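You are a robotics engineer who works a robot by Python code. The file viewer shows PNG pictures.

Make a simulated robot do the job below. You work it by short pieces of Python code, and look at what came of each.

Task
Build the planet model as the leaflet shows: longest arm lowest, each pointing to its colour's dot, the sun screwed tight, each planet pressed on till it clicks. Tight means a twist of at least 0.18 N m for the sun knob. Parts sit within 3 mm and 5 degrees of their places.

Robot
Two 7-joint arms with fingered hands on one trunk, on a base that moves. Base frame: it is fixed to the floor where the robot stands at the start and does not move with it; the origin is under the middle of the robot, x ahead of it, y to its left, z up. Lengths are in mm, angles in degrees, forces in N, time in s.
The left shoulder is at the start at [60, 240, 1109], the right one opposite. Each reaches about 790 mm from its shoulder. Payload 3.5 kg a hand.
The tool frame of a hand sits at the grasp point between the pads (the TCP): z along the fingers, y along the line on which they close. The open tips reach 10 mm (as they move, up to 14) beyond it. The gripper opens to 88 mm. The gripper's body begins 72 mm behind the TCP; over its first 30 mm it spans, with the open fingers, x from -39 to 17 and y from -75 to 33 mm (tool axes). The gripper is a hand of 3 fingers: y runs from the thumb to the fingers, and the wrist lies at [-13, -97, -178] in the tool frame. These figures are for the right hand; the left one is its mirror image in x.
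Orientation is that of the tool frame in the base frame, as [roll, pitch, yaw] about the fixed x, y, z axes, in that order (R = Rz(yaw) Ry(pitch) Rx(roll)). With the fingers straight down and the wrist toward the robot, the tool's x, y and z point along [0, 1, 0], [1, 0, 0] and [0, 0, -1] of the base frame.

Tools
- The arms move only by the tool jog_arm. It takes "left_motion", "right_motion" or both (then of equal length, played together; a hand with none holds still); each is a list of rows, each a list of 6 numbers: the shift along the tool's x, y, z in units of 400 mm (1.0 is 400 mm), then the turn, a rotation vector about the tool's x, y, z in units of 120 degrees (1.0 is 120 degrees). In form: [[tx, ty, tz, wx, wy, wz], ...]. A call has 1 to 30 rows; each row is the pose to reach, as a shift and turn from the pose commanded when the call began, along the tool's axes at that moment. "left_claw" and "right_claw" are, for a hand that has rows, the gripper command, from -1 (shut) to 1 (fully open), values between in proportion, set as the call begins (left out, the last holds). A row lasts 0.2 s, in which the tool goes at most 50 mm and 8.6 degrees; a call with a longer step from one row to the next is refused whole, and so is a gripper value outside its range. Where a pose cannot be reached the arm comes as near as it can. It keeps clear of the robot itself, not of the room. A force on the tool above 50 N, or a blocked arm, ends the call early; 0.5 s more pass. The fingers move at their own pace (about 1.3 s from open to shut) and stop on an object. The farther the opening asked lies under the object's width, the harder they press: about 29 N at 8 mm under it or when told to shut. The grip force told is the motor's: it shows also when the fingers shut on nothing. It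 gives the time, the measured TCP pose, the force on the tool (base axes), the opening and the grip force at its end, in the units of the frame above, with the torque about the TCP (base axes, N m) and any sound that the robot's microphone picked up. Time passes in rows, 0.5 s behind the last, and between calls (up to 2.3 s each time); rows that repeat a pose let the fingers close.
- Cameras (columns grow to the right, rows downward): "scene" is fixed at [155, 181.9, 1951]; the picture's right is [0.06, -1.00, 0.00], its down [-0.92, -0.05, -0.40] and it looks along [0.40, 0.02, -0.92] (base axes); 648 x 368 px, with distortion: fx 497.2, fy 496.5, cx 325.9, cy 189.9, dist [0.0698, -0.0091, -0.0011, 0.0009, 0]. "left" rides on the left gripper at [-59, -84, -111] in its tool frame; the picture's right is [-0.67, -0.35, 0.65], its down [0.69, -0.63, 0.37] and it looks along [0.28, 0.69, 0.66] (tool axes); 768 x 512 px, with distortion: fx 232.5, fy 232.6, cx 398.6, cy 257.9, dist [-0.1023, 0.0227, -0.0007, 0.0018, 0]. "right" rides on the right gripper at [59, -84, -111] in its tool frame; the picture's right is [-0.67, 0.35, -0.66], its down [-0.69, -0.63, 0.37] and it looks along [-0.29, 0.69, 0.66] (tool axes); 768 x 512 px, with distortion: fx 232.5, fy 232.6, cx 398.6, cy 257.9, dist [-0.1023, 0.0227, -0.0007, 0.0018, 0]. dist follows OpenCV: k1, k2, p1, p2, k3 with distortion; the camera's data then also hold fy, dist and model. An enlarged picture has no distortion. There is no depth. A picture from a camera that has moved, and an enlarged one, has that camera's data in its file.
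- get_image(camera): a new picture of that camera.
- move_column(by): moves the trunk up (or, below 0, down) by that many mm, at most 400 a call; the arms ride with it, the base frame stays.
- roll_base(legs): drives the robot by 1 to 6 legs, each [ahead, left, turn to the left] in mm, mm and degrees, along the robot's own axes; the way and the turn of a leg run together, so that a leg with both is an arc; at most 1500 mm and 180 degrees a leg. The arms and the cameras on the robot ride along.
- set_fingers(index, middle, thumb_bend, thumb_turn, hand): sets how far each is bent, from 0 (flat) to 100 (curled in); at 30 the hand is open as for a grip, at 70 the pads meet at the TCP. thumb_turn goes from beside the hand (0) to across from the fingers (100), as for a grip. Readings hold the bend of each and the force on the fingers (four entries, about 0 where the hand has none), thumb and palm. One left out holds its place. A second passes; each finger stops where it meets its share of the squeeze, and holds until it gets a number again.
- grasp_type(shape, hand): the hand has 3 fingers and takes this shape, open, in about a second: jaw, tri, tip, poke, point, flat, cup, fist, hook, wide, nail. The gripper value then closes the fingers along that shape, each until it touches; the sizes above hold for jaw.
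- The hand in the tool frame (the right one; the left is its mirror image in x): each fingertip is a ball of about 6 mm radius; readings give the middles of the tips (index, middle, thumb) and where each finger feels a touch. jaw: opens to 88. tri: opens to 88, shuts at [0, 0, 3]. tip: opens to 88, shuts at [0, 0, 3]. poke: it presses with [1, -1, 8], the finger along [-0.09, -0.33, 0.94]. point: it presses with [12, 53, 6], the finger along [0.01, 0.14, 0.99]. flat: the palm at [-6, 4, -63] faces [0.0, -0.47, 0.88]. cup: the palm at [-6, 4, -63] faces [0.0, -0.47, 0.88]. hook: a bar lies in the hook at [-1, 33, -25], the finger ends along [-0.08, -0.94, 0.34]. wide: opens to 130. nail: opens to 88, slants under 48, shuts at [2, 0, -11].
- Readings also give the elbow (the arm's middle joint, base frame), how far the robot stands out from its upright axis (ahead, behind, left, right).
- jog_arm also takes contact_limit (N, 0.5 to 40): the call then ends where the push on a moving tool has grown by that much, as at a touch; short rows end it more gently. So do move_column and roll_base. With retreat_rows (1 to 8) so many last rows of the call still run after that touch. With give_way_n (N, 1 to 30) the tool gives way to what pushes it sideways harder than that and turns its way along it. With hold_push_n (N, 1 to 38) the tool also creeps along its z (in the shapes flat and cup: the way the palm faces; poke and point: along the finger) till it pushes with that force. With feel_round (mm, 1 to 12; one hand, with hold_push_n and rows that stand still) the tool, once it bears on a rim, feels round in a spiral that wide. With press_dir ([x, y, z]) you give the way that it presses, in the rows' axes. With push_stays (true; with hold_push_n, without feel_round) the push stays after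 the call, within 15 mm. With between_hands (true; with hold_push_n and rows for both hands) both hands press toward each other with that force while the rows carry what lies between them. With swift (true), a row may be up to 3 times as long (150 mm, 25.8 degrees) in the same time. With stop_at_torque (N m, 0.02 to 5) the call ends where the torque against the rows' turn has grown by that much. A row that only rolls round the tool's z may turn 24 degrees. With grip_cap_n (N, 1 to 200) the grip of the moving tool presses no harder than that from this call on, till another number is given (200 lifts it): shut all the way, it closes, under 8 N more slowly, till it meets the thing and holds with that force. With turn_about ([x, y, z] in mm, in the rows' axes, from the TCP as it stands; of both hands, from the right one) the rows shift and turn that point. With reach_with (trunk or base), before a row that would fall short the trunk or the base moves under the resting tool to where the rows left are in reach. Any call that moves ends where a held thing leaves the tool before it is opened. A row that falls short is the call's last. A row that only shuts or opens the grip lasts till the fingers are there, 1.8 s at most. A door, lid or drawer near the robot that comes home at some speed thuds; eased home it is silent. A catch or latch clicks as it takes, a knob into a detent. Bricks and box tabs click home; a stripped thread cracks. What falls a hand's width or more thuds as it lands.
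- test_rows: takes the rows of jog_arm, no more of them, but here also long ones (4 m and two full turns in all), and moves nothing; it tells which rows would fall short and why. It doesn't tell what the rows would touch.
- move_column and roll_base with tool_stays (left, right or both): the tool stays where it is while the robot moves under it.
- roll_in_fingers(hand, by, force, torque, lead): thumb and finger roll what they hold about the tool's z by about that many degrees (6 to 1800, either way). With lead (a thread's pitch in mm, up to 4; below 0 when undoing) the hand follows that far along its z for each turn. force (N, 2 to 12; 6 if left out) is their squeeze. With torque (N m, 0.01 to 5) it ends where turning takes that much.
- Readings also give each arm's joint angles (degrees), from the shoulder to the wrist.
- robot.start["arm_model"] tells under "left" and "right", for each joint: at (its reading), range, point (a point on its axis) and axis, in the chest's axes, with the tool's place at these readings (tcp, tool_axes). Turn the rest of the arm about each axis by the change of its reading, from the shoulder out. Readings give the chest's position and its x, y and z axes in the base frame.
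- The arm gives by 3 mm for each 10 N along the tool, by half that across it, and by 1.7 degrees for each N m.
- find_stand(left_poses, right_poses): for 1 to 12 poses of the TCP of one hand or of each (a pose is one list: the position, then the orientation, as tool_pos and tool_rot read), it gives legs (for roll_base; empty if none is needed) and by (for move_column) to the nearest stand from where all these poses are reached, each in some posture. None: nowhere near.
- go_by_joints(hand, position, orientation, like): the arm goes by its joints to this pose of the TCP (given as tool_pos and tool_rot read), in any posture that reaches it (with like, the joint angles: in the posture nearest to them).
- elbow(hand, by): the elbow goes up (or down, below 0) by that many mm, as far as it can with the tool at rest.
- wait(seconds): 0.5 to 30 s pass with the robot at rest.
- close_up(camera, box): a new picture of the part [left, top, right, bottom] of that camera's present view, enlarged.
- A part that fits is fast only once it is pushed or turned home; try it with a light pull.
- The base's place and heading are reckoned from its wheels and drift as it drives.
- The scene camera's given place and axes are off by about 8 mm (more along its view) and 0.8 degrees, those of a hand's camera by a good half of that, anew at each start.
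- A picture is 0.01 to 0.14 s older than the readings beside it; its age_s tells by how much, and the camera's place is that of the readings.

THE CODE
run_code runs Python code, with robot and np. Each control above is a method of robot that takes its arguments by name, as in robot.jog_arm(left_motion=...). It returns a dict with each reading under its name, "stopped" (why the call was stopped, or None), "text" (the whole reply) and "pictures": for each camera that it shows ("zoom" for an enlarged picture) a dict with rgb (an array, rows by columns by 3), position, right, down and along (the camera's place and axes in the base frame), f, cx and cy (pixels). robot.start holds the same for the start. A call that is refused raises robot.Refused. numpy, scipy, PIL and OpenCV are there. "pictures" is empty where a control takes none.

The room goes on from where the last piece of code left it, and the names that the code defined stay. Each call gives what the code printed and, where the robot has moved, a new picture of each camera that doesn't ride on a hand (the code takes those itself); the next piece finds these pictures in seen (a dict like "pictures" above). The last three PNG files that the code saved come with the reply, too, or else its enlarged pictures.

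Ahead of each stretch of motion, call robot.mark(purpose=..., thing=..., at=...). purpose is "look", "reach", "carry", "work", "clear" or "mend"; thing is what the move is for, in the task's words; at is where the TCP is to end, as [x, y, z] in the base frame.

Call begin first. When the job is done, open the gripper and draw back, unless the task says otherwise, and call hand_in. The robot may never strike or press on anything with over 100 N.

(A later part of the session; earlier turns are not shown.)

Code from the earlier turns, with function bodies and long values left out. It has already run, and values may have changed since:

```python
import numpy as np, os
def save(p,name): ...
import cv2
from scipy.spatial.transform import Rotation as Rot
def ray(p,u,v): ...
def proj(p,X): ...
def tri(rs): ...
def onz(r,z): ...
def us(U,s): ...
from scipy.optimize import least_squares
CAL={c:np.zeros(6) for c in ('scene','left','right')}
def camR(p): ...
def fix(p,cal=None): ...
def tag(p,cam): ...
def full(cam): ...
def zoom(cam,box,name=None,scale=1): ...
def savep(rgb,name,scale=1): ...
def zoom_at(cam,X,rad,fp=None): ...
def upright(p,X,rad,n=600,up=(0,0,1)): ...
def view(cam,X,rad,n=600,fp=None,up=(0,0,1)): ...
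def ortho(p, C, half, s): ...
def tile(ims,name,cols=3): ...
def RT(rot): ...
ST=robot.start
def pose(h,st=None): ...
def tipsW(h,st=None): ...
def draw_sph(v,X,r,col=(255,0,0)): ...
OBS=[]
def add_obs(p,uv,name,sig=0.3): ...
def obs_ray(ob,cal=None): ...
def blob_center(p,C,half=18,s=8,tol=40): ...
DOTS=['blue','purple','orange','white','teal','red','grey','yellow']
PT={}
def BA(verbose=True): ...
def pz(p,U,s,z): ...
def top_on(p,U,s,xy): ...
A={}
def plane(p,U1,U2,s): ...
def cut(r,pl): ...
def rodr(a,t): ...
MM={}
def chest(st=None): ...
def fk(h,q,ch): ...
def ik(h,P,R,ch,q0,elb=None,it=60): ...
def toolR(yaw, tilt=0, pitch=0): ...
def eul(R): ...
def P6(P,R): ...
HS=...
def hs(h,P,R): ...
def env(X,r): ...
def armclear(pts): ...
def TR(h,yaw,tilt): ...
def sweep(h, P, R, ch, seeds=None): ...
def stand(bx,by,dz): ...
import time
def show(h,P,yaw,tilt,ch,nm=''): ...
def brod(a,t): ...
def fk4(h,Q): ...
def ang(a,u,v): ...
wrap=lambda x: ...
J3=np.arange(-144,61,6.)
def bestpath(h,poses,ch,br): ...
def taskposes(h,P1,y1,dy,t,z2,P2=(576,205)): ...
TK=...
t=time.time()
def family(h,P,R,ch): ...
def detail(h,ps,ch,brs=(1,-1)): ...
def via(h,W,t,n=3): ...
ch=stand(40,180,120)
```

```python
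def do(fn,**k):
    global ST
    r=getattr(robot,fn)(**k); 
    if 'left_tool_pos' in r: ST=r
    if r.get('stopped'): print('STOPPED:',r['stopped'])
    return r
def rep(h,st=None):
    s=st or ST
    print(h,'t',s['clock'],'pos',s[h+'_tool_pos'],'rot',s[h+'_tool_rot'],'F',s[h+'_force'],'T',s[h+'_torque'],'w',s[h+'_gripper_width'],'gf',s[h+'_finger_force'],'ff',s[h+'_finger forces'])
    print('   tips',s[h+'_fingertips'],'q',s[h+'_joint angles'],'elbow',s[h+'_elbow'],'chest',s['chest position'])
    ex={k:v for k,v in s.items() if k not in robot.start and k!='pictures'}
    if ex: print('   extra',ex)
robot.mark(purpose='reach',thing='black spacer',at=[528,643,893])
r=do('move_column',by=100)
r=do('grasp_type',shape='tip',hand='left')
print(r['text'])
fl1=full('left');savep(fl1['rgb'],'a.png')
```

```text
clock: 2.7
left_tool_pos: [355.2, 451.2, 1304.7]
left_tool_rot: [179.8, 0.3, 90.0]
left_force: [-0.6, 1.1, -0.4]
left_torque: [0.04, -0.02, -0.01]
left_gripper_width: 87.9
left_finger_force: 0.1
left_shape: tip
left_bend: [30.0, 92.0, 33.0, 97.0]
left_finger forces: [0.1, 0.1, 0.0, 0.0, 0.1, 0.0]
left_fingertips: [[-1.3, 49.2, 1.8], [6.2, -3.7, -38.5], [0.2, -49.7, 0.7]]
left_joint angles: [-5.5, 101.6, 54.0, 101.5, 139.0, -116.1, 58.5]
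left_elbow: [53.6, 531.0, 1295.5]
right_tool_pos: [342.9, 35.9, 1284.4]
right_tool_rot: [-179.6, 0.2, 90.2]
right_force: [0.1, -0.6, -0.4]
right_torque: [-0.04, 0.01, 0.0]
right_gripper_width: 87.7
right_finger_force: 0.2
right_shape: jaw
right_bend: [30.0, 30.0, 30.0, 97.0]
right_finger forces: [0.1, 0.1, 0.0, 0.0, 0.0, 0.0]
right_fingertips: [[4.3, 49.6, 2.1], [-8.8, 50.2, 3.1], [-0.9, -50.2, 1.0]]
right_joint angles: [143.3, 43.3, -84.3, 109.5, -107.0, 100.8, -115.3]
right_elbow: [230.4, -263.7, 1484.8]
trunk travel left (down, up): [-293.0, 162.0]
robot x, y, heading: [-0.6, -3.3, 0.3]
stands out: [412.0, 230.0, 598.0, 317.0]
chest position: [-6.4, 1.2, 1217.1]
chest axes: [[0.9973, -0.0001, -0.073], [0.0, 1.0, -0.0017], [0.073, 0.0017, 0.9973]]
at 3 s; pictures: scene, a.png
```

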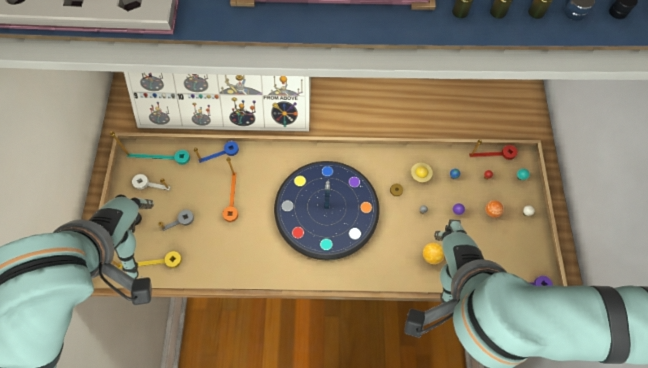

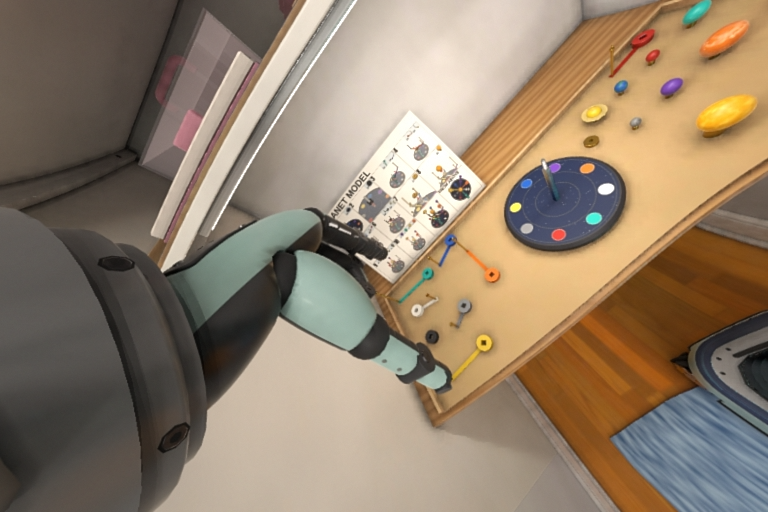

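```python
def samp(rgb,uv):
    uv=np.asarray(uv,np.float32);s=uv.shape[:-1]
    return cv2.remap(rgb,uv[...,0].reshape(s[0],-1),uv[...,1].reshape(s[0],-1),cv2.INTER_LINEAR).reshape(*s,3)
def edge_search(p,X,T,rng,blur=0.8):
    # X points, T tangents (world); returns measured uv, normal, strength
    if '_f' not in p: p['_f']=cv2.GaussianBlur(np.asarray(p['rgb']).astype(np.float32),(0,0),blur)
    uv=proj(p,X);t=proj(p,X+0.2*T)-uv;t/=np.linalg.norm(t,axis=1)[:,None]+1e-9;n=np.c_[-t[:,1],t[:,0]]
    sc=p['f']/np.dot(X.mean(0)-p['position'],p['along']);k=max(2.,rng*sc);d=np.arange(-k-1,k+1.01,0.5)
    I=sum(samp(p['_f'],uv[:,None]+d[None,:,None]*n[:,None]+o*t[:,None]) for o in(-1.5,0,1.5))/3
    g=np.linalg.norm(I[:,4:]-I[:,:-4],axis=2);dd=d[2:-2]
    i=(g*np.exp(-0.5*(dd/(1.2*k))**2)).argmax(1);r=np.arange(len(i));ok=(i>0)&(i<len(dd)-1);i=np.clip(i,1,len(dd)-2)
    a,b,c=g[r,i-1],g[r,i],g[r,i+1];off=dd[i]+0.5*np.clip(0.5*(a-c)/(a-2*b+c-1e-9),-1,1)
    H,W=p['rgb'].shape[:2];ok&=(uv[:,0]>k+2)&(uv[:,0]<W-k-3)&(uv[:,1]>k+2)&(uv[:,1]<H-k-3)
    return uv+off[:,None]*n,n,np.where(ok,b,0),sc
def circ(r,z,n=48,c=(0,0)):
    t=np.arange(n)*2*np.pi/n;return np.c_[c[0]+r*np.cos(t),c[1]+r*np.sin(t),np.full(n,z)],np.c_[-np.sin(t),np.cos(t),0*t]
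def fit_circle(p,C,r,rngs=(4,2,1),n=64,thr=15):
    C=np.array(C,float);X0,T=circ(1,0,n)
    for rg in rngs:
        m,nn,g,sc=edge_search(p,C+r*X0,T,rg);ok=g>thr
        if ok.sum()<n*0.4: return None,None,0
        f=least_squares(lambda x:((proj(p,[x[0],x[1],C[2]]+x[2]*X0)-m)*nn).sum(1)[ok]/sc,[C[0],C[1],r],loss='cauchy',f_scale=0.15*rg)
        C[:2]=f.x[:2];r=f.x[2]
    return C,r,(np.abs(f.fun)<0.25).sum()/n
def obs_dots(cam,fp=None,sig=0.2,add=True,rng=(5,2.5,1.2)):
    fp=fp or full(cam);z=zoom_at(cam,np.mean([PT['dot_'+k] for k in DOTS],0),115,fp);o={}
    for k in DOTS:
        C,r,q=fit_circle(z,PT['dot_'+k],13.2,rng)
        if C is not None and q>0.6 and abs(r-13.25)<0.45:
            o[k]=C
            if add: add_obs(z,proj(z,C),'dot_'+k,sig)
    print(cam,'dots',{k:(o[k]-PT['dot_'+k])[:2].round(1).tolist() for k in o})
    return o,z
obs_dots('left');obs_dots('right');obs_dots('scene',add=False)
BA(False);print({c:(np.degrees(CAL[c][:3]),CAL[c][3:]) for c in CAL},PT['tip'],PT['dot_blue'])
fs=full('scene')
vs=view('scene',[480,600,890],110,800,fp=fs,up=(1,0,0)); vl2=view('left',[480,600,900],110,800)
tile([vs,vl2],'a.png')
ch=chest()
for by in(170,):
  for bx in(70,90):
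    c2=(ch[0]+[bx,by,0],ch[1]);o=[]
    for k,(h,P,ys,dy,tl,z2) in TK.items():
        b=max((bestpath(h,taskposes(h,P,y,dy,tl,z2),c2,br)[0],y,br) for y in ys for br in(1,-1))
        o.append(f"{k[:3]} {b[0]:.0f}({b[1]},{b[2]})")
    print(bx,by,' '.join(o))
```

```text
left dots {'blue': [-0.3, 1.7], 'purple': [-0.3, 2.0], 'orange': [-0.1, 2.0], 'white': [0.1, 1.8], 'teal': [0.2, 1.6], 'red': [0.1, 1.3], 'grey': [-0.1, 1.3], 'yellow': [-0.3, 1.4]}
right dots {'blue': [0.5, -0.8], 'purple': [0.6, -0.8], 'orange': [0.8, -0.7], 'white': [0.7, -0.7], 'teal': [0.7, -0.6], 'red': [0.6, -0.7], 'grey': [0.4, -0.8], 'yellow': [0.4, -0.8]}
scene dots {'blue': [0.0, 0.1], 'purple': [-0.0, 0.1], 'orange': [0.1, 0.0], 'white': [0.0, -0.0], 'teal': [0.0, 0.0], 'red': [0.0, 0.1], 'grey': [-0.0, 0.1], 'yellow': [0.0, 0.1]}
{'scene': (array([-0.7 ,  0.55, -0.17]), array([-11.74, -17.26,   1.52])), 'left': (array([0.15, 0.64, 0.26]), array([1.58, 0.74, 3.8 ])), 'right': (array([-0.81, -0.7 , -0.1 ]), array([ 5.66, -2.16, -6.13]))} [ 570.62  204.85 1041.11] [655.82 208.59 911.2 ]
70 170 spa 15(90,-1) pur 13(190,1) tea 6(15,1) yel 15(10,-1) ora 17(45,-1) red 40(-52,-1) blu 43(65,-1) whi 34(10,-1) gre 23(10,-1)
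90 170 spa 11(90,-1) pur 9(190,1) tea 7(15,1) yel 12(10,-1) ora 13(45,-1) red 35(-52,-1) blu 37(65,-1) whi 29(10,-1) gre 18(10,-1)
at 3 s; pictures: a.png
```

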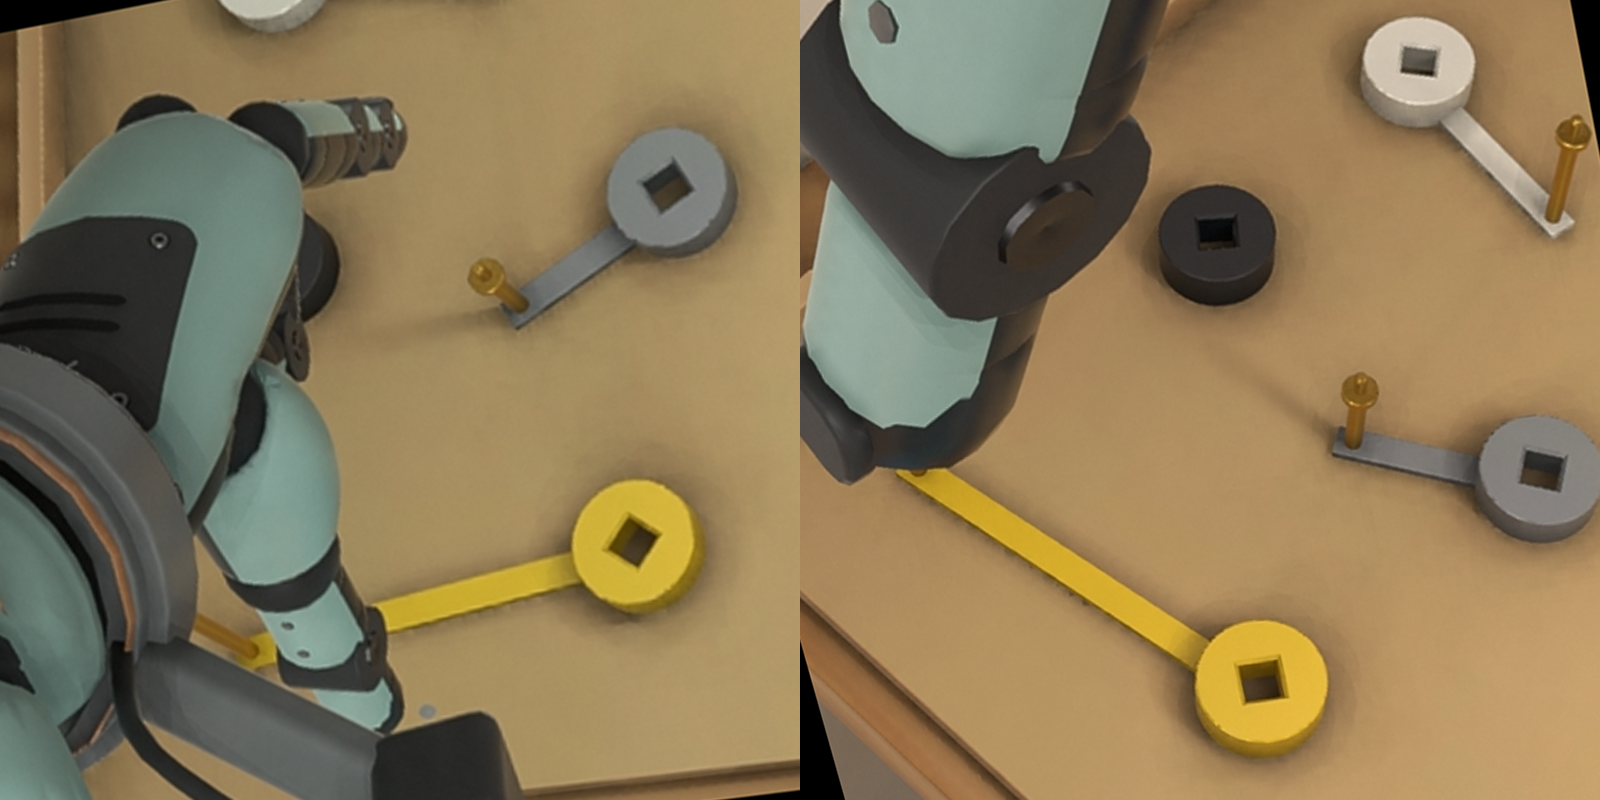

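```python
NPRE=None; PD={}; DRV=np.zeros(3)
def BA(verbose=True,show=None):
    global DRV
    cnt={}
    for o in OBS:
        if isinstance(o[4],str): cnt[o[4]]=cnt.get(o[4],0)+1
    names=sorted(n for n in cnt if cnt[n]>1)
    keep=[i for i,o in enumerate(OBS) if not isinstance(o[4],str) or o[4] in names];obs=[OBS[i] for i in keep]
    for n in names:
        if n not in PT: PT[n]=tri([obs_ray(o) for o in obs if isinstance(o[4],str) and o[4]==n])[0]
    cams=list(CAL); idx={n:i for i,n in enumerate(names)}
    sig={'scene':[.014]*3+[8,8,10],'left':[.006]*3+[3.5]*3,'right':[.006]*3+[3.5]*3}
    key=lambda o:(o[0],)+tuple(np.round(o[2],1))
    keys=sorted({key(o) for o in obs if o[0]!='scene'});ki=np.array([keys.index(key(o)) if o[0]!='scene' and isinstance(o[4],str) else -1 for o in obs])
    pre=np.array([(NPRE is not None and i<NPRE and o[0]!='scene' and isinstance(o[4],str)) for i,o in zip(keep,obs)])
    ci=np.array([cams.index(o[0]) for o in obs]);R0=np.array([o[1] for o in obs]);P0=np.array([o[2] for o in obs]);D=np.array([o[3] for o in obs]);S=np.array([o[5] for o in obs])
    pi=np.array([idx[o[4]] if isinstance(o[4],str) else -1 for o in obs]);FX=np.array([np.zeros(3) if isinstance(o[4],str) else o[4] for o in obs])
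    nk=len(keys);i1=21;i2=i1+6*nk
    def rr(x):
        c=x[:18].reshape(3,6);K=np.r_[x[i1:i2].reshape(-1,6),np.zeros((1,6))][ki];P=x[i2:].reshape(-1,3)
        o=P0+np.einsum('nij,nj->ni',R0,c[ci,3:]); d=np.einsum('nij,nj->ni',R0,Rot.from_rotvec(c[ci,:3]).apply(D))
        lever=-150*np.einsum('nij,j->ni',R0,np.array([-0.02,0.0,1.]))
        o=o+K[:,3:]+np.cross(K[:,:3],lever);d=d+np.cross(K[:,:3],d)
        Rz=rodr([0,0,1],x[20]);o=np.where(pre[:,None],(o-[570,205,0])@Rz.T+[570+x[18],205+x[19],0],o);d=np.where(pre[:,None],d@Rz.T,d)
        X=np.where((pi>=0)[:,None],P[pi],FX)
        return np.cross(X-o,d)
    def res(x):
        c=x[:18].reshape(3,6);P=x[i2:].reshape(-1,3)
        e=rr(x)/S[:,None];n=np.linalg.norm(e,axis=1)+1e-9;e=e*np.sqrt(2*4*(np.sqrt(1+n*n/4)-1)/n**2)[:,None]
        r=[e.ravel()]+[c[i]/sig[n] for i,n in enumerate(cams)]+[x[18:21]/[10,10,.02],(x[i1:i2].reshape(-1,6)/([SR]*3+[SP]*3)).ravel()]
        for pre_,s in(('dot_',0.15),('h_',0.3)):
            zz=np.array([P[idx[n],2] for n in names if n.startswith(pre_)])
            r.append((zz-zz.mean())/s)
        return np.concatenate(r)
    x0=np.concatenate([CAL[c] for c in cams]+[DRV]+[PD.get(k,np.zeros(6)) for k in keys]+[PT[n] for n in names])
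    f=least_squares(res,x0,x_scale='jac',max_nfev=15)
    for i,c in enumerate(cams): CAL[c]=f.x[6*i:6*i+6]
    DRV=f.x[18:21]
    for j,k in enumerate(keys): PD[k]=f.x[i1+6*j:i1+6*j+6]
    for n in names: PT[n]=f.x[i2+3*idx[n]:i2+3+3*idx[n]]
    sd=np.sqrt(np.diag(np.linalg.inv(f.jac.T@f.jac)))
    e=np.linalg.norm(rr(f.x),axis=1)
    if verbose:
        for i,c in enumerate(cams): print(c,np.degrees(CAL[c][:3]),CAL[c][3:],'sd',np.degrees(sd[6*i:6*i+3]),sd[6*i+3:6*i+6])
        print('drive',DRV[:2],np.degrees(DRV[2]).round(2),'cost',round(f.cost),len(obs),'dot dia',np.linalg.norm(PT['dot_blue']-PT['dot_teal']).round(2))
        K=f.x[i1:i2].reshape(-1,6);print('pose rms',np.degrees(K[:,:3].std()).round(3),K[:,3:].std().round(2),'fixed',e[pi<0])
        for n in (show or ['tip','dot_blue','h_black']): print(n,PT[n],sd[i2+3*idx[n]:i2+3+3*idx[n]],e[pi==idx[n]][-6:])
SR=np.radians(0.12);SP=0.4
BA()
ch=chest()
DR_=np.array([70,170,0.])
hov=np.array([528,643,1030.])-DR_;Rh=TR('left',90,30)
f=family('left',hov,Rh,ch)[-1]
for i in range(0,len(J3),2):
    if f['sc'][i]>0: print(f['q'][i].round(),f['E'][i].round(),f['sc'][i].round())
```

```text
scene [ 0.12  0.32 -0.31] [-7.52 -6.85 -6.56] sd [0.21 0.18 0.14] [3.21 3.67 2.3 ]
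left [ 0.07 -0.04  0.08] [3.49 0.16 2.6 ] sd [0.16 0.15 0.12] [0.68 0.65 1.54]
right [-0.31 -0.22 -0.08] [ 3.86 -0.42 -4.73] sd [0.15 0.15 0.13] [0.67 0.66 1.54]
drive [-0.  0.] 0.0 cost 14 77 dot dia 178.87
pose rms 0.04 0.1 fixed [0.65 0.28 1.4  0.49 0.63 1.56]
tip [ 575.64  205.41 1039.66] [2.12 0.67 1.93] [0.04 0.05 0.25]
dot_blue [664.8  209.68 907.33] [2.67 0.96 2.48] [0.06 0.01 0.09 0.03 0.04]
h_black [527.55 641.7  896.45] [2.41 2.1  2.68] [0.22 0.28]
[ 122.   90. -144.  119.   69.  -78. -172.] [ 161.  489. 1354.] 0.0
[  19.   74.  -12.  118.   73. -122.  171.] [ 113.  522. 1138.] 1.0
[  17.   58.    0.  118.   68. -133.  163.] [ 118.  490. 1068.] 9.0
[  19.   38.   12.  118.   54. -140.  146.] [139. 424. 999.] 24.0
[  25.   19.   24.  119.   32. -134.  120.] [171. 338. 963.] 25.0
[  33.    4.   36.  119.   11. -122.   96.] [205. 261. 964.] 25.0
[  42.   -6.   48.  120.   -3. -110.   77.] [233. 202. 986.] 17.0
[ 52. -13.  60. 120. -14. -99.  63.] [ 256.  160. 1017.] 10.0
at 3 s; pictures: none, as the robot has not moved
```

```python
ZF=PT['h_black'][2]-12
ARM=dict(purple=(140,122),teal=(128,110),yellow=(115,98),orange=(103,86),red=(90,74),blue=(78,62),white=(65,50),grey=(53,38))
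RODS={k:np.r_[A[k][1][:2],ZF,ZF+ARM[k][1]] for k in A}; RODS['yellow']=np.array([416,648,ZF,ZF+98])
def rodclear(h,P,R,rods=None,rr=5.5):
    X,r=hs(h,np.array(P,float),R);o={}
    for k,v in (rods or RODS).items():
        d=np.hypot(np.hypot(X[:,0]-v[0],X[:,1]-v[1]),np.maximum(0,X[:,2]-v[3]))-r-(v[4] if len(v)>4 else rr);o[k]=(round(d.min()),int(d.argmin()))
    return {k:v for k,v in o.items() if v[0]<45}
for y in(70,80,90,100): print(y,rodclear('left',[528,642,ZF+10],TR('left',y,30)))
def jpath(h,q1,ch=None,q0=None,n=9,pr=True):
    ch=ch or chest();q0=np.array(ST[h+'_joint angles'] if q0 is None else q0);out=[]
    for s in np.linspace(0,1,n):
        P,R,pts,_=fk(h,q0+(q1-q0)*s,ch);X,r=hs(h,P,R)
        if pr: print('  ',P.round(),'z',R[:,2].round(2),'E',pts[3].round(),'arm',round(armclear(pts)),'hand',env(X,r).min(0).round(),rodclear(h,P,R))
        out.append((P,R))
    return out
Rh=TR('left',85,30);f=family('left',hov,Rh,ch)[-1];q1=f['q'][list(J3).index(12)];print(q1,f['E'][list(J3).index(12)])
jpath('left',q1);
```

```text
70 {'grey': (26, 11), 'yellow': (-3, 2)}
80 {'grey': (21, 11), 'yellow': (12, 2)}
90 {'grey': (17, 11), 'yellow': (28, 2)}
100 {'grey': (15, 11), 'yellow': (44, 2)}
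[  16.32   42.16   12.    119.03   56.27 -133.17  141.61] [ 124.99  440.57 1007.72]
   [ 352.  448. 1309.] z [ 0.01 -0.   -1.  ] E [  51.  530. 1296.] arm 154 hand [245. 726. 397. 145.] {}
   [ 361.  489. 1267.] z [ 0.01 -0.05 -1.  ] E [  50.  539. 1257.] arm 146 hand [219. 753. 355. 146.] {}
   [ 369.  519. 1222.] z [ 0.04 -0.09 -0.99] E [  52.  541. 1216.] arm 143 hand [198. 774. 310. 162.] {}
   [ 379.  538. 1177.] z [ 0.08 -0.12 -0.99] E [  57.  539. 1176.] arm 147 hand [175. 787. 264. 186.] {}
   [ 391.  546. 1134.] z [ 0.13 -0.13 -0.98] E [  66.  530. 1137.] arm 156 hand [165. 792. 221. 186.] {}
   [ 405.  542. 1095.] z [ 0.21 -0.13 -0.97] E [  78.  516. 1099.] arm 171 hand [169. 787. 183. 195.] {}
   [ 422.  528. 1064.] z [ 0.29 -0.11 -0.95] E [  92.  496. 1065.] arm 191 hand [184. 773. 152. 207.] {}
   [ 440.  504. 1042.] z [ 0.39 -0.08 -0.92] E [ 108.  470. 1034.] arm 193 hand [211. 738. 130. 217.] {}
   [ 458.  473. 1030.] z [ 0.5  -0.04 -0.87] E [ 125.  441. 1008.] arm 165 hand [242. 696. 118. 222.] {}
at 3 s; pictures: none, as the robot has not moved
```

```python
Rh=TR('left',88,30);f=family('left',hov,Rh,ch)[-1];q1=f['q'][list(J3).index(12)]
r=do('go_by_joints',hand='left',position=hov.tolist(),orientation=eul(Rh).tolist(),like=q1.tolist())
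rep('left');rep('right');print(r['stands out'],q1)
```

```text
left t 5.4 pos [456.8, 472.0, 1029.1] rot [179.9, 30.0, 177.9] F [-0.9, -0.4, -0.2] T [0.01, -0.04, 0.03] w 87.9 gf 0.1 ff [0.0, 0.0, 0.1, 0.0, 0.0, 0.0]
   tips [[-1.3, 49.2, 1.8], [7.7, -2.7, -39.1], [0.2, -49.7, 0.7]] q [15.3, 58.7, 1.2, 119.5, 67.5, -131.5, 160.6] elbow [114.8, 490.1, 1071.0] chest [-6.3, 0.9, 1217.6]
right t 5.4 pos [342.6, 35.8, 1284.8] rot [-179.7, 0.2, 90.2] F [-0.2, -0.5, -0.5] T [0.02, -0.01, -0.01] w 87.7 gf 0.1 ff [0.0, 0.0, 0.1, 0.1, 0.0, 0.0]
   tips [[4.3, 49.6, 2.1], [-8.8, 50.2, 3.1], [-0.9, -50.2, 1.0]] q [143.0, 43.3, -84.0, 109.5, -107.3, 101.2, -115.3] elbow [233.5, -262.9, 1486.3] chest [-6.3, 0.9, 1217.6]
[469.0, 230.0, 572.0, 317.0] [  17.81   39.82   12.    118.64   55.14 -137.24  144.3 ]
at 5 s; pictures: scene
```

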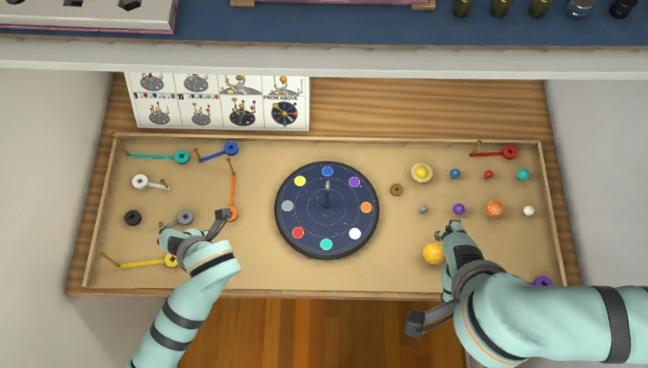

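```python
r=do('elbow',hand='left',by=-75)
rep('left');print(r['stands out'],r['text'][:300])
fl1=full('left');savep(fl1['rgb'],'a.png')
fs=full('scene')
vs=view('scene',[480,600,890],130,800,fp=fs,up=(1,0,0)); savep(vs['rgb'],'b.png')
```

```text
left t 6.3 pos [457.1, 471.7, 1029.3] rot [-179.7, 30.0, 177.9] F [-0.5, 0.7, 0.5] T [0.01, 0.02, 0.02] w 87.9 gf 0.1 ff [0.0, 0.0, 0.0, 0.0, 0.0, 0.0]
   tips [[-1.3, 49.2, 1.8], [7.7, -2.7, -39.1], [0.2, -49.7, 0.7]] q [18.4, 37.3, 13.8, 119.7, 54.4, -139.0, 142.5] elbow [135.9, 420.1, 994.2] chest [-6.3, 2.3, 1217.2]
[470.0, 230.0, 529.0, 318.0] clock: 6.3
left_tool_pos: [457.1, 471.7, 1029.3]
left_tool_rot: [-179.7, 30.0, 177.9]
left_force: [-0.5, 0.7, 0.5]
left_torque: [0.01, 0.02, 0.02]
left_gripper_width: 87.9
left_finger_force: 0.1
left_shape: tip
left_bend: [30.0, 93.0, 30.0, 97.0]
left_finger forces: [0.0, 0.0, 0.0, 0.0, 0.0, 0.0]
le
at 6 s; pictures: scene, a.png, b.png
```

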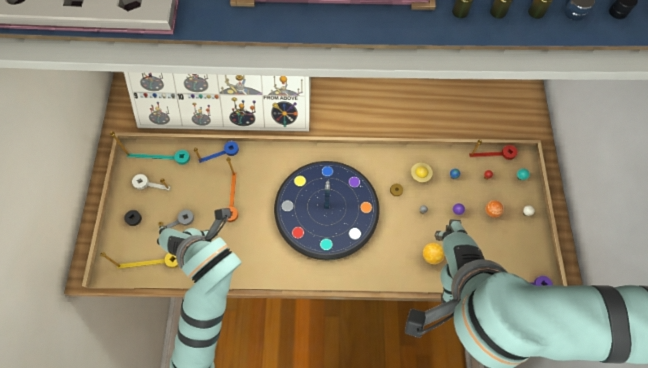

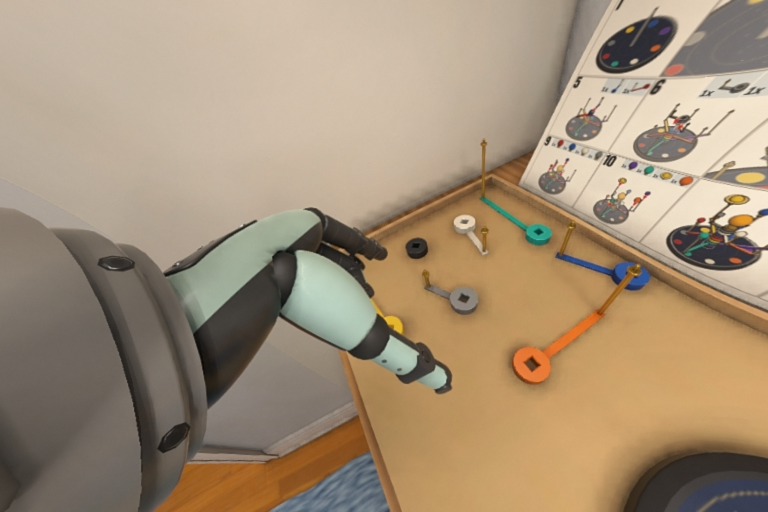

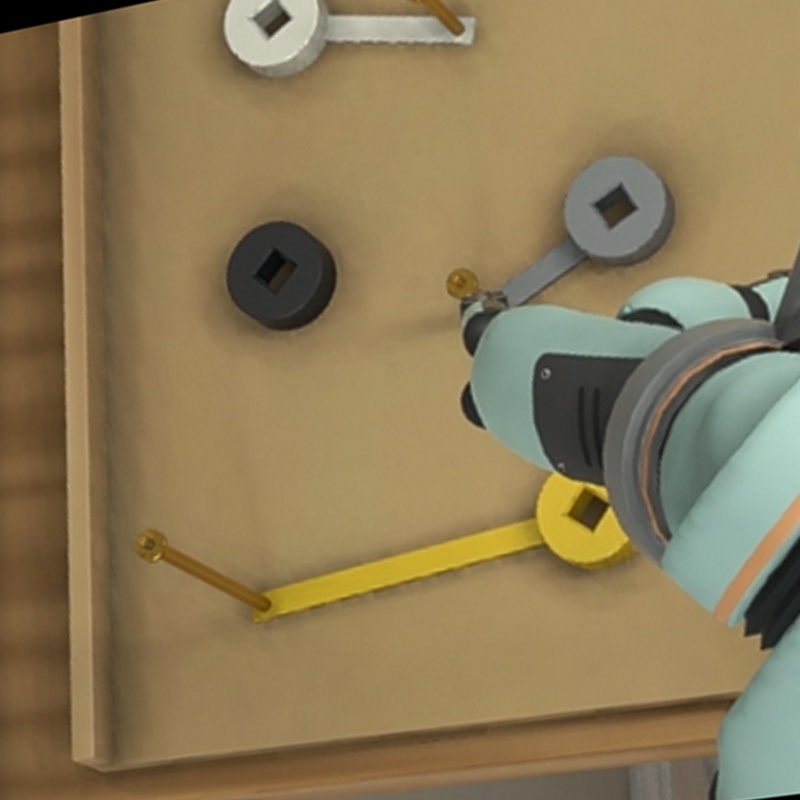

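```python
zoom('left',[530,0,768,235],'a.png',1.5)
zo=zoom_at('left',PT['h_orange'],30,fl1)
o1=ortho(zo,PT['h_orange'],25,16)
v=view('left',[652,431,ZF+78],15,800,fp=fl1)
tile([o1,v],'b.png')
v1=view('left',PT['h_orange']+[10,0,-6],32,800,fp=fl1);v2=view('left',PT['h_black']+[0,0,-6],25,800,fp=fl1)
tile([v1,v2],'c.png')
```

```text
at 6 s; pictures: a.png, b.png, c.png
```

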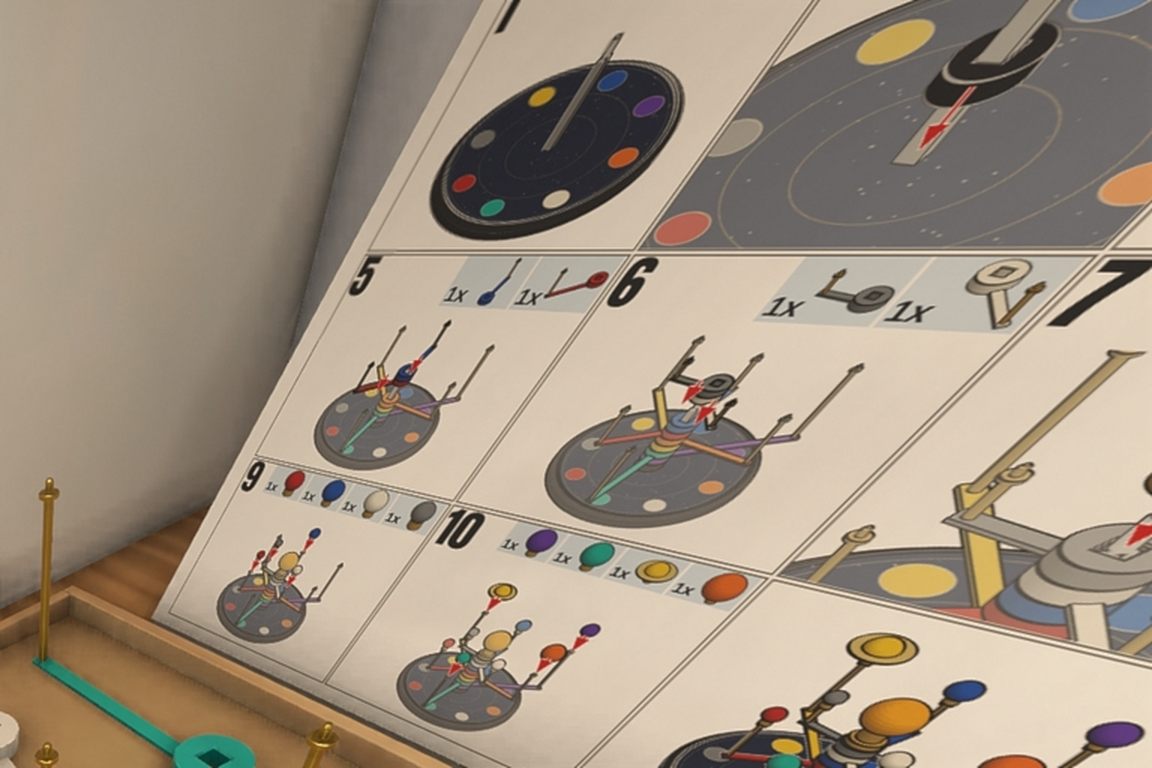

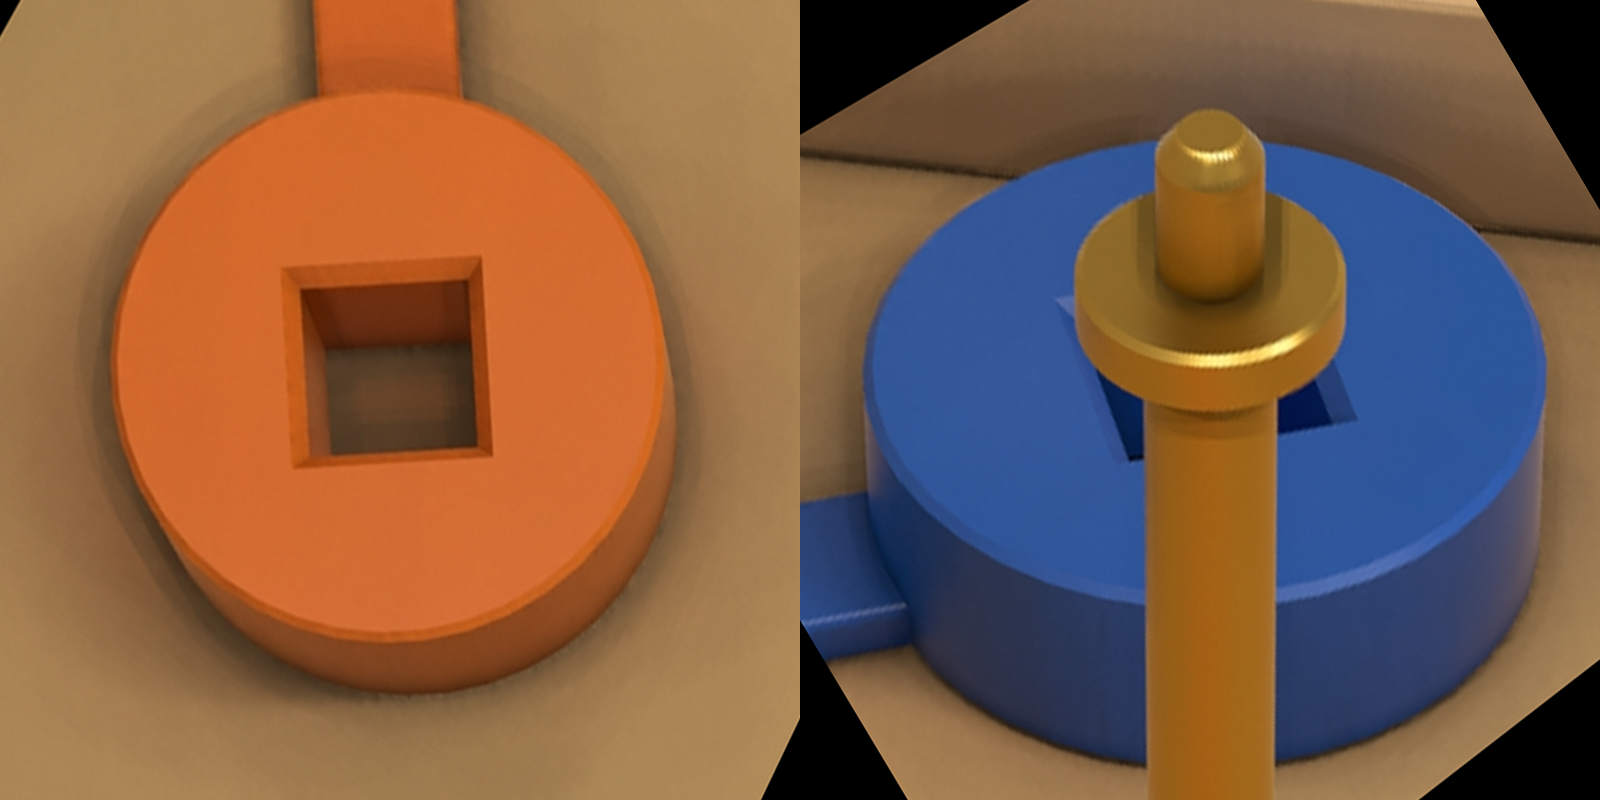

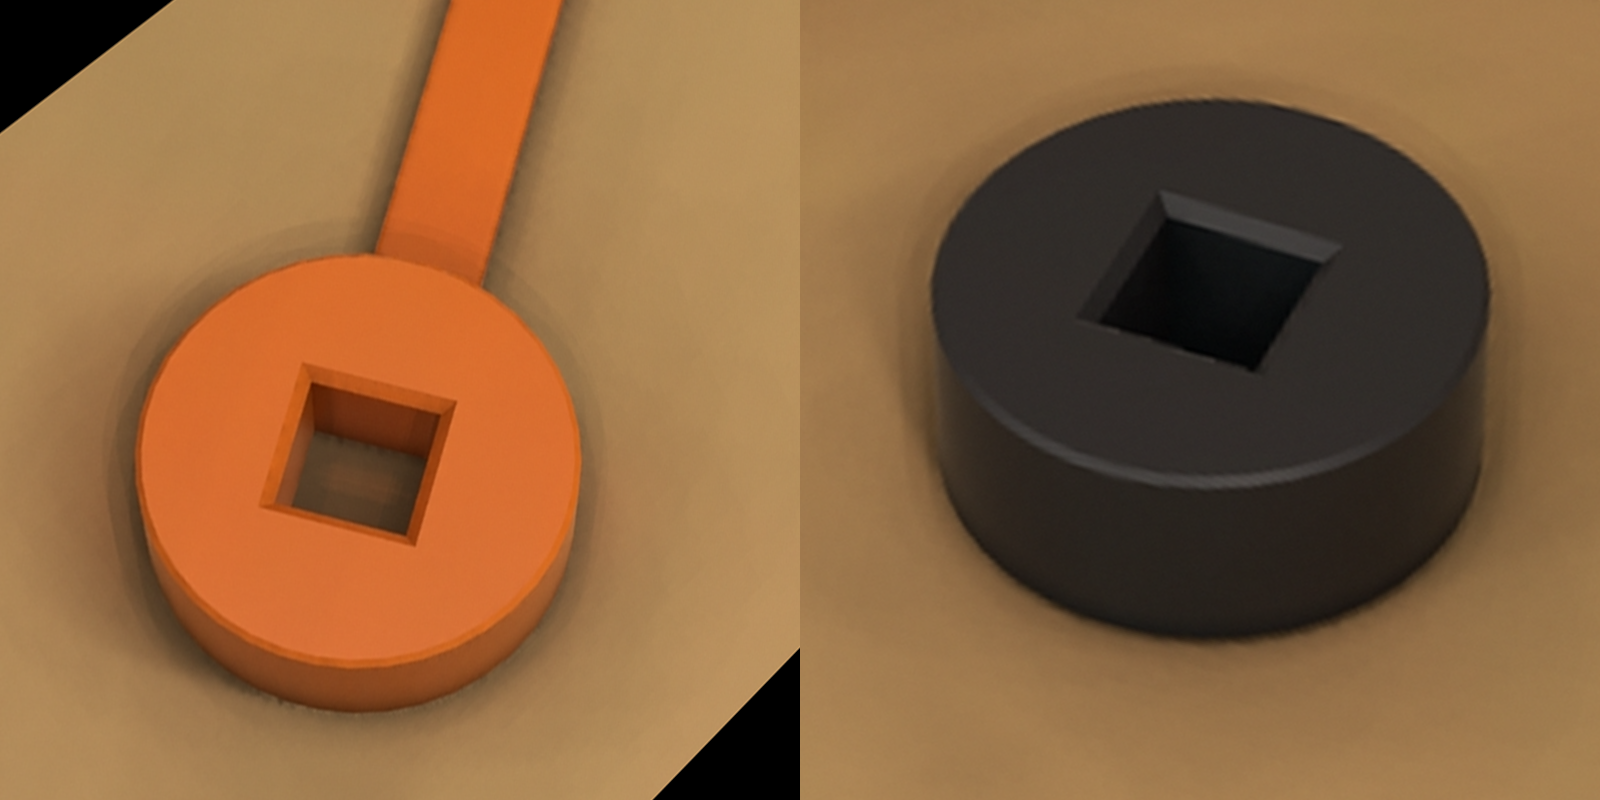

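```python
PHI=dict(black=0,purple=45,teal=0,yellow=45,orange=0,red=45,blue=0,white=45,grey=0)
HH=dict.fromkeys(PHI,12.);HH['black']=14.
ARM=dict(purple=(140.5,122),teal=(128,110),yellow=(115.5,98),orange=(103,86),red=(90.5,74),blue=(78,62),white=(65.5,50),grey=(53,38))
BW=4.25;BT=3.;PINL=6.5
def line(a,b,n):
    a=np.array(a,float);b=np.array(b,float);s=(np.arange(n)+.5)/n;return a+(b-a)*s[:,None],np.tile((b-a)/np.linalg.norm(b-a),(n,1))
def cyl_sil(cx,cy,r,z0,z1,c,n):
    d=np.array([c[0]-cx,c[1]-cy]);D=np.linalg.norm(d);o=[]
    if D<r*1.3: return o
    a=np.arctan2(d[1],d[0]);b=np.arccos(r/D)
    for s in(1,-1):
        x,y=cx+r*np.cos(a+s*b),cy+r*np.sin(a+s*b);o.append(line([x,y,z0],[x,y,z1],n)+(1.,))
    return o
def facing(X,c,ctr=(0,0)):
    n=X[:,:2]-ctr;n/=np.linalg.norm(n,axis=1)[:,None];v=c-X;v/=np.linalg.norm(v,axis=1)[:,None];return (n*v[:,:2]).sum(1)
def arm_model(k):
    def m(c):
        H=HH[k];E=[]
        X,T=circ(17,H-.5,64);f=facing(X,c);E.append((X[f<0],T[f<0],1.))
        X,T=circ(16.8,H-.2,64);f=facing(X,c);E.append((X[f>0.05],T[f>0.05],.4))
        X,T=circ(17,.5,64);f=facing(X,c);s=f>0.05
        if k!='black': s&=~((X[:,0]>0)&(np.abs(X[:,1])<7))
        E.append((X[s],T[s],.7))
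        E+=cyl_sil(0,0,17,1.5,H-1.5,c,4)
        for j in range(4):
            Rz=rodr([0,0,1],np.radians(PHI[k]+90*j));cc=Rz.T@c
            hid=(cc[0]-6.2)>0.9*(cc[2]-H)
            X,T=line([6.2,-4.5,H],[6.2,4.5,H],8) if hid else line([5.2,-4.5,H-1],[5.2,4.5,H-1],8)
            E.append((X@Rz.T,T@Rz.T,1.))
        if k!='black':
            L,top=ARM[k]
            for s in(1,-1): E.append(line([24,s*BW,0.2 if s*c[1]>BW else BT-.2],[L-8,s*BW,0.2 if s*c[1]>BW else BT-.2],14)+(.7,))
            E+=cyl_sil(L,0,2.5,8,top-PINL-8,c,10)
            X,T=circ(5,top-PINL-.3,16,(L,0));f=facing(X,c,(L,0));E.append((X[f<0],T[f<0],.6))
            E+=cyl_sil(L,0,5,top-PINL-1.5,top-PINL-.5,c,2)
        return E
    return m
def occl(p,X,sph):
    if sph is None: return np.zeros(len(X),bool)
    C,r=sph;o=p['position'];d=X-o;D=np.linalg.norm(d,axis=1);d/=D[:,None];v=C-o;t=d@v.T
    return (((v*v).sum(1)[None]-t*t<r[None]**2)&(t>25)&(t<D[:,None]+2)).any(1)
def handsph(h,st=None):
    st=st or ST;P,R=pose(h,st);T=np.array(st[h+'_fingertips'],float);mx=-1 if h=='left' else 1
    S=[np.r_[t,7.] for t in T]
    th=np.array([3*mx,-34,-62.]);ix=np.array([10*mx,30,-55.])
    for s in np.linspace(.12,1,9):
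        S.append(np.r_[T[2]+(th-T[2])*s+[0,-7*np.sin(np.pi*s),0],7.5+8*s]);S.append(np.r_[T[0]+(ix-T[0])*s+[0,8*np.sin(np.pi*s),0],8+2*s])
    S=np.r_[S,HS[:6]*[mx,1,1,1],HS[13:15]*[mx,1,1,1]];return P+S[:,:3]@R.T,S[:,3]
def bothsph(st=None):
    a=handsph('left',st);b=handsph('right',st);return np.r_[a[0],b[0]],np.r_[a[1],b[1]]
def fit_model(model,pics,P,R,sig,rngs=(3,1.8,1,.7),sph=None,thr=10,ret=False):
    # sig: prior sd (3 x mm, 3 x deg) about the initial pose, world axes
    P=np.array(P,float);x=np.zeros(6);sg=np.r_[sig[:3],np.radians(sig[3:])]
    def ps(x): return P+x[:3],Rot.from_rotvec(x[3:]).as_matrix()@R
    for rg in rngs:
        Pc,Rc=ps(x);D=[]
        for p in pics:
            E=model(Rc.T@(p['position']-Pc));X=np.concatenate([e[0] for e in E]);T=np.concatenate([e[1] for e in E]);w=np.concatenate([np.full(len(e[0]),e[2]) for e in E])
            m,n,g,sc=edge_search(p,Pc+X@Rc.T,T@Rc.T,rg);ok=(g>thr)&~occl(p,Pc+X@Rc.T,p.get('sph',sph))
            D.append((p,X[ok],m[ok],n[ok],w[ok]*min(1,sc/5),sc))
        def res(x):
            Pc,Rc=ps(x);o=[]
            for p,X,m,n,w,sc in D:
                e=((proj(p,Pc+X@Rc.T)-m)*n).sum(1)/sc;s=0.18*rg+0.05
                o.append(np.sign(e)*s*np.sqrt(np.log1p((e/s)**2))*w/0.25)
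            return np.concatenate(o+[x/sg])
        f=least_squares(res,x,x_scale=[1,1,1,.02,.02,.02]);x=f.x
    Pc,Rc=ps(x);info=[]
    for p,X,m,n,w,sc in D:
        e=((proj(p,Pc+X@Rc.T)-m)*n).sum(1)/sc;info.append((len(e),int((np.abs(e)<.3).sum())))
    sd=np.sqrt(np.diag(np.linalg.inv(f.jac.T@f.jac)));sd[3:]=np.degrees(sd[3:])
    return Pc,Rc,info,sd
def overlay(p,models,X,rad,n=600,up=(0,0,1),col=(0,255,0)):
    v=upright(p,X,rad,n,up)
    for model,P,R in models:
        for e in model(R.T@(p['position']-P)):
            for u in proj(v,P+e[0]@R.T).reshape(-1,2):
                if np.abs(u).max()<5000: cv2.circle(v['rgb'],(int(u[0]*16),int(u[1]*16)),20,col,-1,cv2.LINE_AA,4)
    return v
Rz=lambda a:rodr([0,0,1],np.radians(a))
def ypr(R): return np.array([np.degrees(np.arctan2(R[1,0],R[0,0])),np.degrees(R[0,2]),np.degrees(R[1,2])])
PART={k:(np.r_[A[k][0][:2],ZF],Rz(np.degrees(np.arctan2(*(A[k][1]-A[k][0])[[1,0]])))) for k in A}
PART['yellow']=(np.array([436.6,535,ZF]),Rz(100));PART['black']=(np.array([527.5,641.7,ZF]),Rz(40))
ims=[];sph=bothsph()
for k in('orange','black','grey','blue','white','teal'):
    P,R=PART[k];L,top=ARM.get(k,(0,14));C=P+R@[L/2,0,top/3]
    for cam,fp in(('left',fl1),('scene',fs)):
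        z=zoom_at(cam,C,max(L,top)*.65+22,fp)
        P2,R2,info,sd=fit_model(arm_model(k),[z],P,R,[5,5,.01,.01,.01,10],rngs=(5,3,1.8,1,.7),sph=sph)
        print(k,cam,P2,ypr(R2)[0].round(1),info)
        if k in('orange','black','grey'): ims.append(overlay(z,[(arm_model(k),P2,R2)],C,max(L,top)*.6+20,500))
tile(ims[::2]+ims[1::2],'a.png')
```

```text
orange left [551.67 425.34 884.45] 3.3 [(178, 118)]
orange scene [549.22 424.7  884.45] 3.6 [(121, 93)]
black left [528.95 643.9  884.45] 49.3 [(121, 72)]
black scene [526.29 641.17 884.45] 48.8 [(125, 90)]
grey left [537.48 525.69 884.45] 120.6 [(157, 107)]
grey scene [534.93 523.88 884.45] 120.4 [(154, 137)]
blue left [722.74 446.11 884.45] 116.7 [(135, 85)]
blue scene [718.36 445.61 884.45] 116.4 [(188, 130)]
white left [620.37 646.63 884.45] -99.0 [(156, 104)]
white scene [616.69 644.19 884.45] -99.1 [(180, 124)]
teal left [691.68 560.78 884.45] 90.9 [(190, 110)]
teal scene [687.39 559.29 884.45] 90.5 [(189, 140)]
at 6 s; pictures: a.png
```

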